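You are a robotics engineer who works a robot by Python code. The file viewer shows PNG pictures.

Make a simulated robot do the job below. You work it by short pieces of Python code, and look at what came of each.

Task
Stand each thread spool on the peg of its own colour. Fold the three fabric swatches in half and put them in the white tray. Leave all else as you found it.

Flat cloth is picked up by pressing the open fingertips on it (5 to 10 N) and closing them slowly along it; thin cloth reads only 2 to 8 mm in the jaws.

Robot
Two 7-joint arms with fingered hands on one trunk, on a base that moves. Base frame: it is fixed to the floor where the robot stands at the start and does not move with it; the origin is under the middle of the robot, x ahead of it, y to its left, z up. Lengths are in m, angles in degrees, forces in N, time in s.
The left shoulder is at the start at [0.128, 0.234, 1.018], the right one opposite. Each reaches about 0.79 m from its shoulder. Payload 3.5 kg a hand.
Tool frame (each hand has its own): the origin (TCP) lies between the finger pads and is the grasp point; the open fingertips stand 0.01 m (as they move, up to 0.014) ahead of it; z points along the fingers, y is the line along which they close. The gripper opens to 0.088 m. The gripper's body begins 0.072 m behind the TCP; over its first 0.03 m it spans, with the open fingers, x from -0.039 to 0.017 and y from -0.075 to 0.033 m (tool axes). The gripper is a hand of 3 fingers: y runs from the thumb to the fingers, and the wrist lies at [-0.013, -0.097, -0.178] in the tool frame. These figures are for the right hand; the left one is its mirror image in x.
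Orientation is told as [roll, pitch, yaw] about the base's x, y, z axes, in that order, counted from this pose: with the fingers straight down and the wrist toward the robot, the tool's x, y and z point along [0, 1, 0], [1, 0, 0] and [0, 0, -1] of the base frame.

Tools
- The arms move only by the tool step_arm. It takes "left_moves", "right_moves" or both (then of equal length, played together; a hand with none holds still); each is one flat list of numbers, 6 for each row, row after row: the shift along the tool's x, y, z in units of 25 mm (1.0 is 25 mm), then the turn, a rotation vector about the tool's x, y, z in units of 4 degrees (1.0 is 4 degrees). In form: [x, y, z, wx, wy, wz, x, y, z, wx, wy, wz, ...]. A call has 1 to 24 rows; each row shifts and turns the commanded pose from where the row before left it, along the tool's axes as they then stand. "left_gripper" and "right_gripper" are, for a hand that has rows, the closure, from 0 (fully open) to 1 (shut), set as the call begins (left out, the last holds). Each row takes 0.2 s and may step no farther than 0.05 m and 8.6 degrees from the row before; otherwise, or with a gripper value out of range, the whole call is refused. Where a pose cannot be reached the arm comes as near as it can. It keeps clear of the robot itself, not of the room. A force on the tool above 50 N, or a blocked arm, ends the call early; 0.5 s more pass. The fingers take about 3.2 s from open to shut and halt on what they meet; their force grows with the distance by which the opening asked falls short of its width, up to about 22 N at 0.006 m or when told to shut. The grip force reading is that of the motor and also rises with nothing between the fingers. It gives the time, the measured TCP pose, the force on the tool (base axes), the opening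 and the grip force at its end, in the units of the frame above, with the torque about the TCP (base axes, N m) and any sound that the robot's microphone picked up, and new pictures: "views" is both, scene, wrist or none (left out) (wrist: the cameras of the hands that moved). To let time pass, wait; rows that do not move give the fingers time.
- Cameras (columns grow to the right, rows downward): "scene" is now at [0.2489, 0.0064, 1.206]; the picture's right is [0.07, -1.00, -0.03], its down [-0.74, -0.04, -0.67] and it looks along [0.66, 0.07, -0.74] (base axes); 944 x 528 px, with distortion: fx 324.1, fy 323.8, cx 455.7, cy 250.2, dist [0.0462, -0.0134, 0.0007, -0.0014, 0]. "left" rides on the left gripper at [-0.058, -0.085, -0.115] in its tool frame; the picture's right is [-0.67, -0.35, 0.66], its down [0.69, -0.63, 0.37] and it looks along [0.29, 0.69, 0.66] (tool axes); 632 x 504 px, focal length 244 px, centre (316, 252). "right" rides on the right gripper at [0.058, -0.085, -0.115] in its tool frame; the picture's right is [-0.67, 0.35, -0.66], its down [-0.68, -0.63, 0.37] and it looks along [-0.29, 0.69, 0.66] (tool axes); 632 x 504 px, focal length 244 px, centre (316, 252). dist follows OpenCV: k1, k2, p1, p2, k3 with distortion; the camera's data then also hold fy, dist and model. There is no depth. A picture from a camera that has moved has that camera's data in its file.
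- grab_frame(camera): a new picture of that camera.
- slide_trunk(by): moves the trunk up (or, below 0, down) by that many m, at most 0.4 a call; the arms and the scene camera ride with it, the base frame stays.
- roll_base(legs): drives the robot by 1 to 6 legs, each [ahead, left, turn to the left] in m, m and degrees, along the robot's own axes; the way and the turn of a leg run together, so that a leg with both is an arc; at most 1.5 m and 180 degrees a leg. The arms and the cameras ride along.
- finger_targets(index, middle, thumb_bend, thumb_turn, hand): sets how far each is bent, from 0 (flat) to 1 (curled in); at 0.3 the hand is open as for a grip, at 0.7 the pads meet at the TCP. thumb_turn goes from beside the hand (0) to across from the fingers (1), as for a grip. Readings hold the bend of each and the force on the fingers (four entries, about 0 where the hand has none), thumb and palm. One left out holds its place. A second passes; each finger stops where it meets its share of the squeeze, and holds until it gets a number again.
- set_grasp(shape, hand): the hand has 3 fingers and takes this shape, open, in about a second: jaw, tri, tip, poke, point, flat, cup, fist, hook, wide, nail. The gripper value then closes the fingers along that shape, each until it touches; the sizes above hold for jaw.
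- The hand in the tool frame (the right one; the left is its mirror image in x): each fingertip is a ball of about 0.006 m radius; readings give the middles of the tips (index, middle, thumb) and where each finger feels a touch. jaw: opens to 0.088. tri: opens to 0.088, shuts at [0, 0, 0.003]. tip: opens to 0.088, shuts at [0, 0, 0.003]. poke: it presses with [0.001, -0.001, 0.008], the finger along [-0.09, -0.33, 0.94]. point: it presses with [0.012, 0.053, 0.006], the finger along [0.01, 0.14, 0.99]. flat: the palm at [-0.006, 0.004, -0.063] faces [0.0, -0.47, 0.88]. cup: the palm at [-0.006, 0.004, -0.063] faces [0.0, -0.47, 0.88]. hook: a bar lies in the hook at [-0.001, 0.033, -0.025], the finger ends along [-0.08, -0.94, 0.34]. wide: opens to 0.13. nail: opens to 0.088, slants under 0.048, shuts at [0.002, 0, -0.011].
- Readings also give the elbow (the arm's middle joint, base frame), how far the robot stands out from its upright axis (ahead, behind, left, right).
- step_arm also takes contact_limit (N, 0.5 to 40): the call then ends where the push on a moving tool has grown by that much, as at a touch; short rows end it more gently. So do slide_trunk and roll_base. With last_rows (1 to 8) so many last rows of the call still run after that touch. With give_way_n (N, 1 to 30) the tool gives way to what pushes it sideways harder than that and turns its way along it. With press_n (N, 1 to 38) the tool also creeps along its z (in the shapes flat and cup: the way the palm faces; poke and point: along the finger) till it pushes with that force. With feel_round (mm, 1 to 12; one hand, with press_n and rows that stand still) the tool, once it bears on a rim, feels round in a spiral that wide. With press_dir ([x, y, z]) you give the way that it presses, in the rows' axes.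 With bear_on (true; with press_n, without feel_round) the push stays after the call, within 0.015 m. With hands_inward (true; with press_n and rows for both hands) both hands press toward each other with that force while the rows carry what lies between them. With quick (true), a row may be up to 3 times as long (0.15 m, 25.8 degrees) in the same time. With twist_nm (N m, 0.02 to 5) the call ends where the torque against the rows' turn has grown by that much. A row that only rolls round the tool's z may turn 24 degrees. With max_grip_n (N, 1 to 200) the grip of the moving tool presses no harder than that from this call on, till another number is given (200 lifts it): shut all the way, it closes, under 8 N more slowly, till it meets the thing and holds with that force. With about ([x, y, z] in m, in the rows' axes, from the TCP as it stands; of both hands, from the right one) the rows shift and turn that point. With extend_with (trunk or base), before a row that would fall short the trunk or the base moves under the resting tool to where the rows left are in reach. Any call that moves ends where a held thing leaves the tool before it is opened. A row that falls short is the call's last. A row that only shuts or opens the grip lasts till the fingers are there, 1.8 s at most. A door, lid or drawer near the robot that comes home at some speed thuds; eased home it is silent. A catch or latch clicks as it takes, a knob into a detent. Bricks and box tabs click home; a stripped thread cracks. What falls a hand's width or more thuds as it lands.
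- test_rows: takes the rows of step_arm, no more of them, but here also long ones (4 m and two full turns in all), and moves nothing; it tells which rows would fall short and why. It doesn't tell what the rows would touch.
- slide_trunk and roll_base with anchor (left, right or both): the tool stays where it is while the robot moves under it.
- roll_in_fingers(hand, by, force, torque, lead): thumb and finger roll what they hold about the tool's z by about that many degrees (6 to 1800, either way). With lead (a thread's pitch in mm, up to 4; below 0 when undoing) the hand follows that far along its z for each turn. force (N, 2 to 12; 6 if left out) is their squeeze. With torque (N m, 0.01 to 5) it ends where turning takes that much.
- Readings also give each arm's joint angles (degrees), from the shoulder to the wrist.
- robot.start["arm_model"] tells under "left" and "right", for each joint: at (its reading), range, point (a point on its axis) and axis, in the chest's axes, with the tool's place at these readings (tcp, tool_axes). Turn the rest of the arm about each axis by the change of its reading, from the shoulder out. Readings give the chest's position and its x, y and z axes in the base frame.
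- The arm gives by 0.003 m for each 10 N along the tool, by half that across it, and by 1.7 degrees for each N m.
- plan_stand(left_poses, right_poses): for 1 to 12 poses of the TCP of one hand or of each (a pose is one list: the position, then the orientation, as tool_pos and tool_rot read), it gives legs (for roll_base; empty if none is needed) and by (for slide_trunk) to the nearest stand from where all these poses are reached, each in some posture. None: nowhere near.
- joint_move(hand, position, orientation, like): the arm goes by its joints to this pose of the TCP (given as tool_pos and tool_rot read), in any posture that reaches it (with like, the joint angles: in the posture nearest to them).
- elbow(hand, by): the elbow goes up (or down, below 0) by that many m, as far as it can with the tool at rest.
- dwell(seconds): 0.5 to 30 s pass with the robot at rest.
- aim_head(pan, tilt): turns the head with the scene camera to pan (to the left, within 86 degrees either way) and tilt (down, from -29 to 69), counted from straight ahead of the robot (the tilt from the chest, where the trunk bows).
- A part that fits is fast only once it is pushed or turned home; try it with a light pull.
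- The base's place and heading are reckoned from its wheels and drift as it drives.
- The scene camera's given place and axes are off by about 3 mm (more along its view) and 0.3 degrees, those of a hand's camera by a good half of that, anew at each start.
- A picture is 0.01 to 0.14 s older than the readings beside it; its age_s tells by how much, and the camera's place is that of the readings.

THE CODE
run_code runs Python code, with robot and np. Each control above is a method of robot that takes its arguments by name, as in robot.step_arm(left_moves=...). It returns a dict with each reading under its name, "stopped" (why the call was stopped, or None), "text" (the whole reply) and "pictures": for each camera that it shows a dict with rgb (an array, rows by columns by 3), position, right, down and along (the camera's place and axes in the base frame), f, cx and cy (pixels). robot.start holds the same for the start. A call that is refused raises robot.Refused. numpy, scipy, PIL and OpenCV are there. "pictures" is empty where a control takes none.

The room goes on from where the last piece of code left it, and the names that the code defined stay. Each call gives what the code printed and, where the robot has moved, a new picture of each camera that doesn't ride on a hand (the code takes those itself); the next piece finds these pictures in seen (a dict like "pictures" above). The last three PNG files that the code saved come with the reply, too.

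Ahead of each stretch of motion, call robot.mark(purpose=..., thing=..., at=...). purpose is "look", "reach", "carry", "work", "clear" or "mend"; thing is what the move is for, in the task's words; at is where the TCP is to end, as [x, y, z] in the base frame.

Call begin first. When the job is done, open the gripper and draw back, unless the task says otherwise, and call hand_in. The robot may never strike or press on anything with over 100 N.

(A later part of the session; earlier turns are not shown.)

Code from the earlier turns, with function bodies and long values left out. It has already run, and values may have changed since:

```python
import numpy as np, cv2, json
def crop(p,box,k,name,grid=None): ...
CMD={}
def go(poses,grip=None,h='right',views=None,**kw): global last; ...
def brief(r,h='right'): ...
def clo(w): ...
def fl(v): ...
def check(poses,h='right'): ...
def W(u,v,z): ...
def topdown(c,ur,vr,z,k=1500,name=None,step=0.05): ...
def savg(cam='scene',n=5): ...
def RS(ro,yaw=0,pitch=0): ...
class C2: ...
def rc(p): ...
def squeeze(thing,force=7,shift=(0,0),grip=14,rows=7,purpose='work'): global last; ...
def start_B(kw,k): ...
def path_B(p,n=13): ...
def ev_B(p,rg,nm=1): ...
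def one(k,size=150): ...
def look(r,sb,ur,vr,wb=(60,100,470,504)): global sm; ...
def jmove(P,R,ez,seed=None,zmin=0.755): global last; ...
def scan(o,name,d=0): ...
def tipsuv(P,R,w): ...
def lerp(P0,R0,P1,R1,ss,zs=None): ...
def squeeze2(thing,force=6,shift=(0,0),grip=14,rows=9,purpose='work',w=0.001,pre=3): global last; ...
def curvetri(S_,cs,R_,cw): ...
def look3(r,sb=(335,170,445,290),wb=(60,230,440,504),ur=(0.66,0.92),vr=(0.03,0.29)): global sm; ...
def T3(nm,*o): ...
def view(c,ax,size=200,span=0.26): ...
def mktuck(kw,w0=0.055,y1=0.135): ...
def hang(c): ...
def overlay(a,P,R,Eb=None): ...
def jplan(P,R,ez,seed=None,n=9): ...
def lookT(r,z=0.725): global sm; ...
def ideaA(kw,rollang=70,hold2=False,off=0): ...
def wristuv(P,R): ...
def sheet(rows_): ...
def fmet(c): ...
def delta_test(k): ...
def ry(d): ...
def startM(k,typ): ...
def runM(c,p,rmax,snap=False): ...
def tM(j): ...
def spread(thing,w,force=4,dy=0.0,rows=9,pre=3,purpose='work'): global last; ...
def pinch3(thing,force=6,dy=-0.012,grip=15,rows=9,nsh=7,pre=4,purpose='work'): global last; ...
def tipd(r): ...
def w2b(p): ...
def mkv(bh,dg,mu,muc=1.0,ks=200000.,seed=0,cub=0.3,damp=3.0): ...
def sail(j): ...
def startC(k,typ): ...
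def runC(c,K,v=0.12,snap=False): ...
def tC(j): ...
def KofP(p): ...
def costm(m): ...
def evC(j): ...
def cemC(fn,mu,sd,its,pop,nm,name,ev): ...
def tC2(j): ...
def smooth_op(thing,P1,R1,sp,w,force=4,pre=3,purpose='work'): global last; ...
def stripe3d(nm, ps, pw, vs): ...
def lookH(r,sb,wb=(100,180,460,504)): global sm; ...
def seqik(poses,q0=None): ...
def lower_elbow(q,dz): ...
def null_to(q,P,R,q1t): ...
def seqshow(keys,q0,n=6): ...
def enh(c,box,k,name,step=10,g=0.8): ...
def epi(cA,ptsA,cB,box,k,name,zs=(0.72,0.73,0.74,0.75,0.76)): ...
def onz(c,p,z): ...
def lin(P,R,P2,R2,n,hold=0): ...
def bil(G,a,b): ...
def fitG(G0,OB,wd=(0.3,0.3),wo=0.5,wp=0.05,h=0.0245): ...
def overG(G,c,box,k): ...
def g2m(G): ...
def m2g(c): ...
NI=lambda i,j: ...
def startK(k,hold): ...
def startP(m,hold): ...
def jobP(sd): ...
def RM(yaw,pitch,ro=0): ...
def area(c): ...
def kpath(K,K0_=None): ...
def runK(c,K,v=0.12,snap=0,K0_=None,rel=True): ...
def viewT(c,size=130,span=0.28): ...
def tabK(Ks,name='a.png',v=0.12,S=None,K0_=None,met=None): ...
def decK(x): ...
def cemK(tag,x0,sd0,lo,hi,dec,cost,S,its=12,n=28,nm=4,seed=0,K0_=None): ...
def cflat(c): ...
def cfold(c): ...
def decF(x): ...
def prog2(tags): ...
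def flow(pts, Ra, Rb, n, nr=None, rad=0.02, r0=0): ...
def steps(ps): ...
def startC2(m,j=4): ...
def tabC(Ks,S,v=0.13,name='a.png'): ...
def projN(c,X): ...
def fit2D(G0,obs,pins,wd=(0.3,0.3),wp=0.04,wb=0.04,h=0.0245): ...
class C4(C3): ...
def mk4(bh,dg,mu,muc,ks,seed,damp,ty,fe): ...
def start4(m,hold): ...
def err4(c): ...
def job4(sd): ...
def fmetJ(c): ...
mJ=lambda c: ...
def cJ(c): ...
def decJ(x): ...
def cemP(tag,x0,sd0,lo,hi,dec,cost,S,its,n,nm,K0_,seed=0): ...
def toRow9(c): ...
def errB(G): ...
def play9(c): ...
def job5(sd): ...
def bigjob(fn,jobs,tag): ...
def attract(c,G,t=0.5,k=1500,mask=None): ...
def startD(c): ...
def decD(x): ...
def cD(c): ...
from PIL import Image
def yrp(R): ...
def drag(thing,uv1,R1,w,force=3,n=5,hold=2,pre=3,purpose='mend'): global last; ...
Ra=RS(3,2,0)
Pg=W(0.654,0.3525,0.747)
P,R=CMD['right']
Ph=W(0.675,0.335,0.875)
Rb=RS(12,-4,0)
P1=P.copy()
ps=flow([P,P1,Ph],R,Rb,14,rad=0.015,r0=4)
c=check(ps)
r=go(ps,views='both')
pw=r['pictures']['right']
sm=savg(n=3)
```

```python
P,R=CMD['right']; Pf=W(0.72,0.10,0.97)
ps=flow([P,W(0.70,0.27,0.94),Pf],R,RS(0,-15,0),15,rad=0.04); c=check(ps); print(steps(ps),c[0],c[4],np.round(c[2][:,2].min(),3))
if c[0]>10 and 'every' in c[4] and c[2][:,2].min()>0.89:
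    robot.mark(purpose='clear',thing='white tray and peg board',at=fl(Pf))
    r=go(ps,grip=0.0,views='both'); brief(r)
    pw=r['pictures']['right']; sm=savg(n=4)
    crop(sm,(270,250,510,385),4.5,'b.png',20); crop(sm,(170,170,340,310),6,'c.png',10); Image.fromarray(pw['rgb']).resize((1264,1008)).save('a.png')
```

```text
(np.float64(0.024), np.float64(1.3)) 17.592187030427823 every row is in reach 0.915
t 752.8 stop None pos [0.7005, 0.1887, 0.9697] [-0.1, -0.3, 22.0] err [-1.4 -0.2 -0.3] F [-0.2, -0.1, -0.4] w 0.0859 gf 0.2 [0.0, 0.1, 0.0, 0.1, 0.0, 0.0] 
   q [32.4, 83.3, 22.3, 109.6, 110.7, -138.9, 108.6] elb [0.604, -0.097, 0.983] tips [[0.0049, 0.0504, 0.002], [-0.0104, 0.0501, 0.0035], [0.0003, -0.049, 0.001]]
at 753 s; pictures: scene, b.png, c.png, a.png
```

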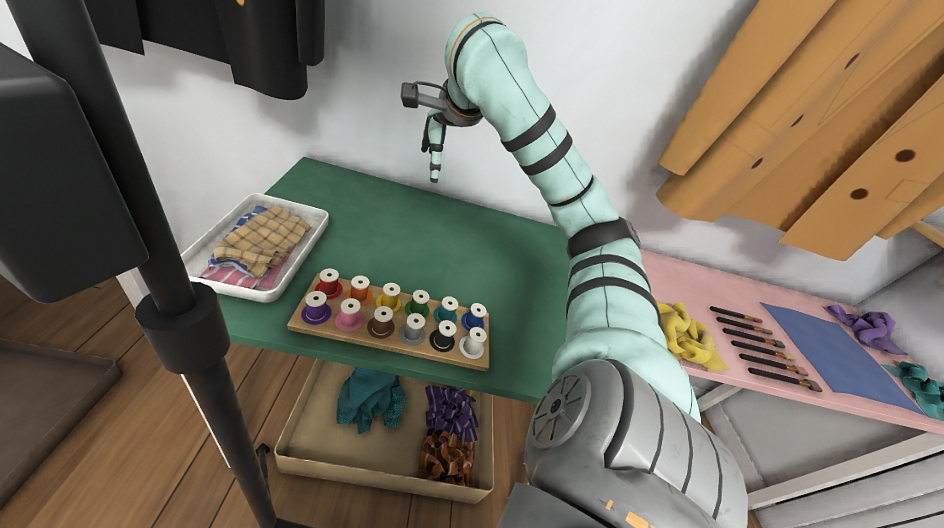

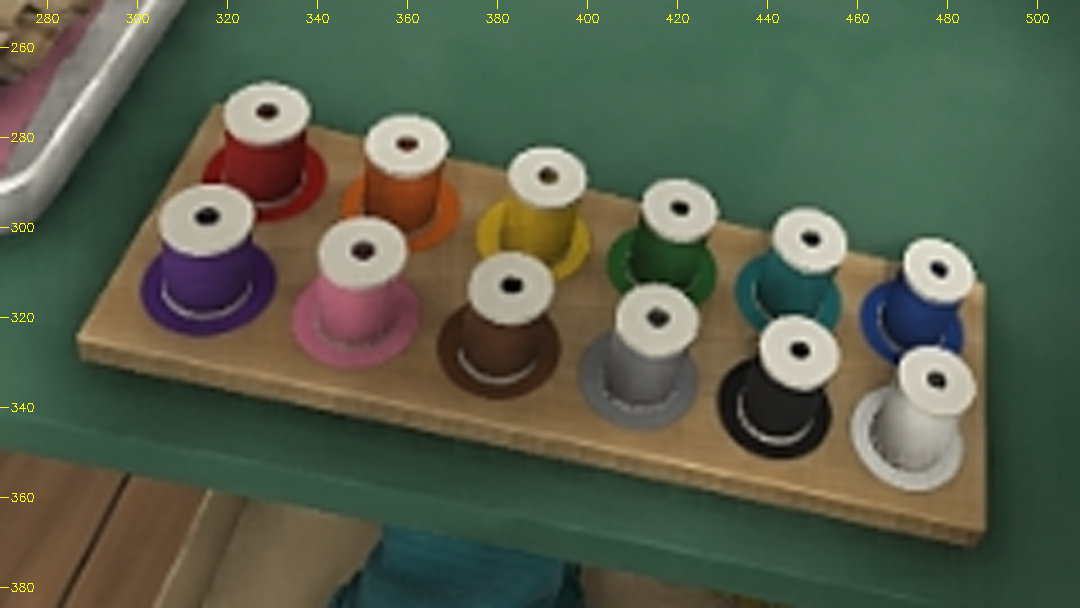

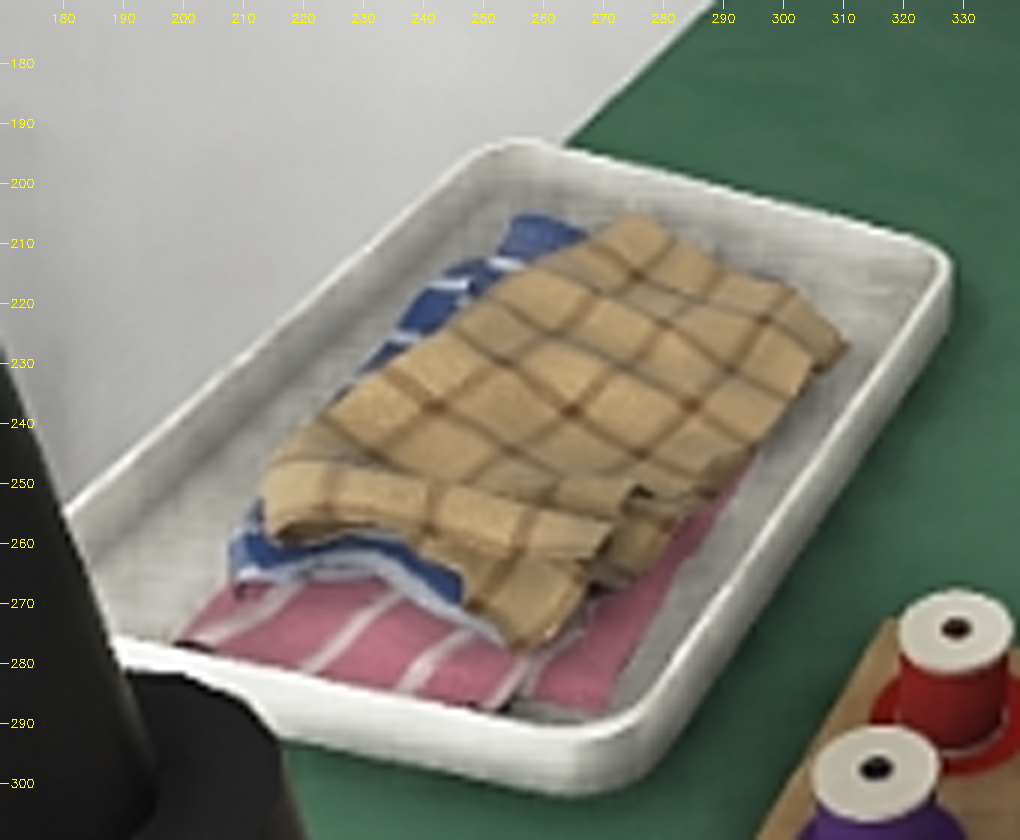

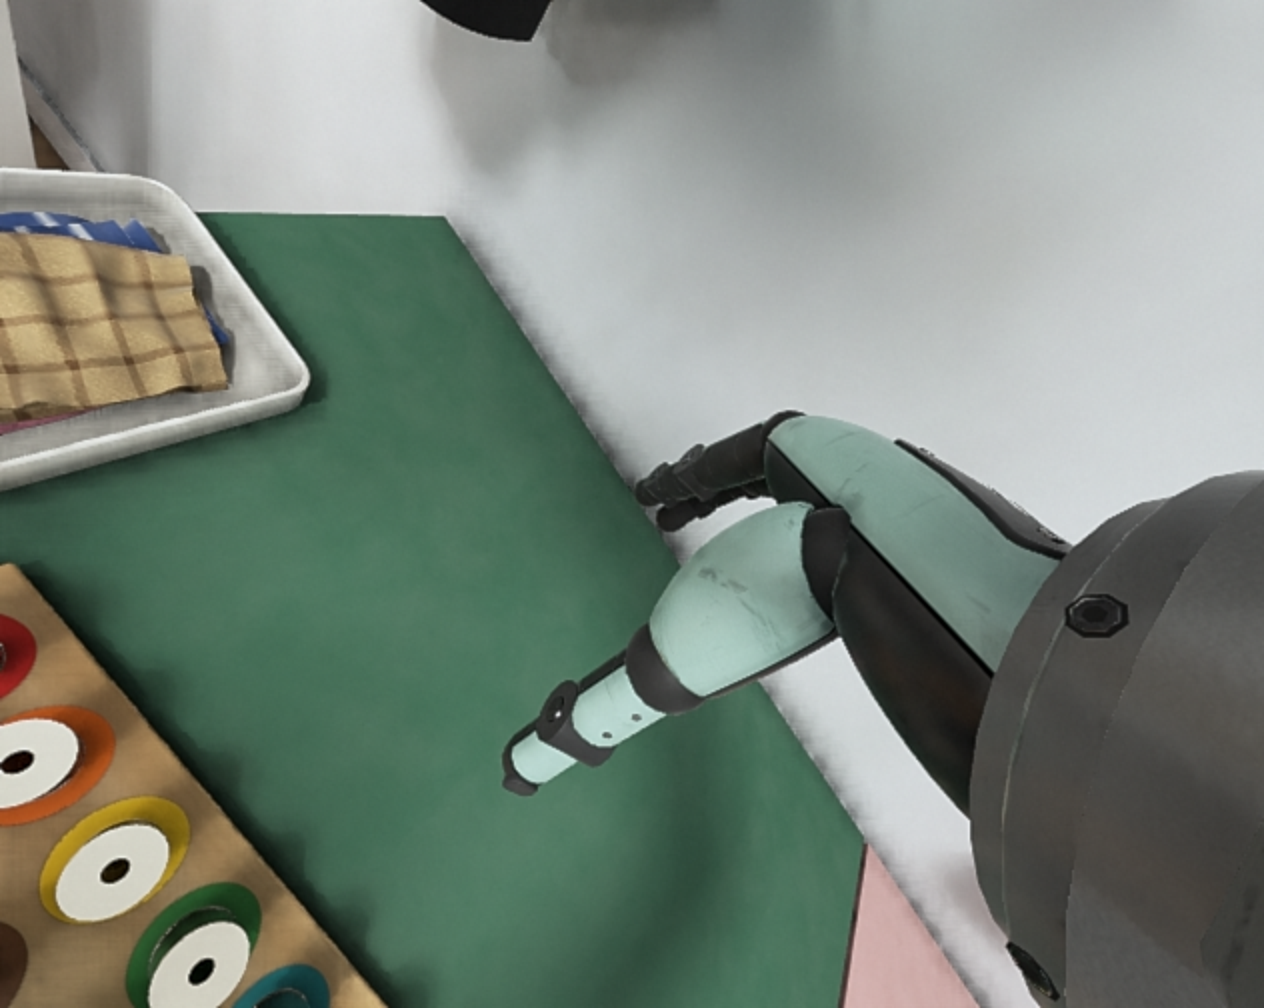

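Request:
hand_in()

```text
Handed in.
```

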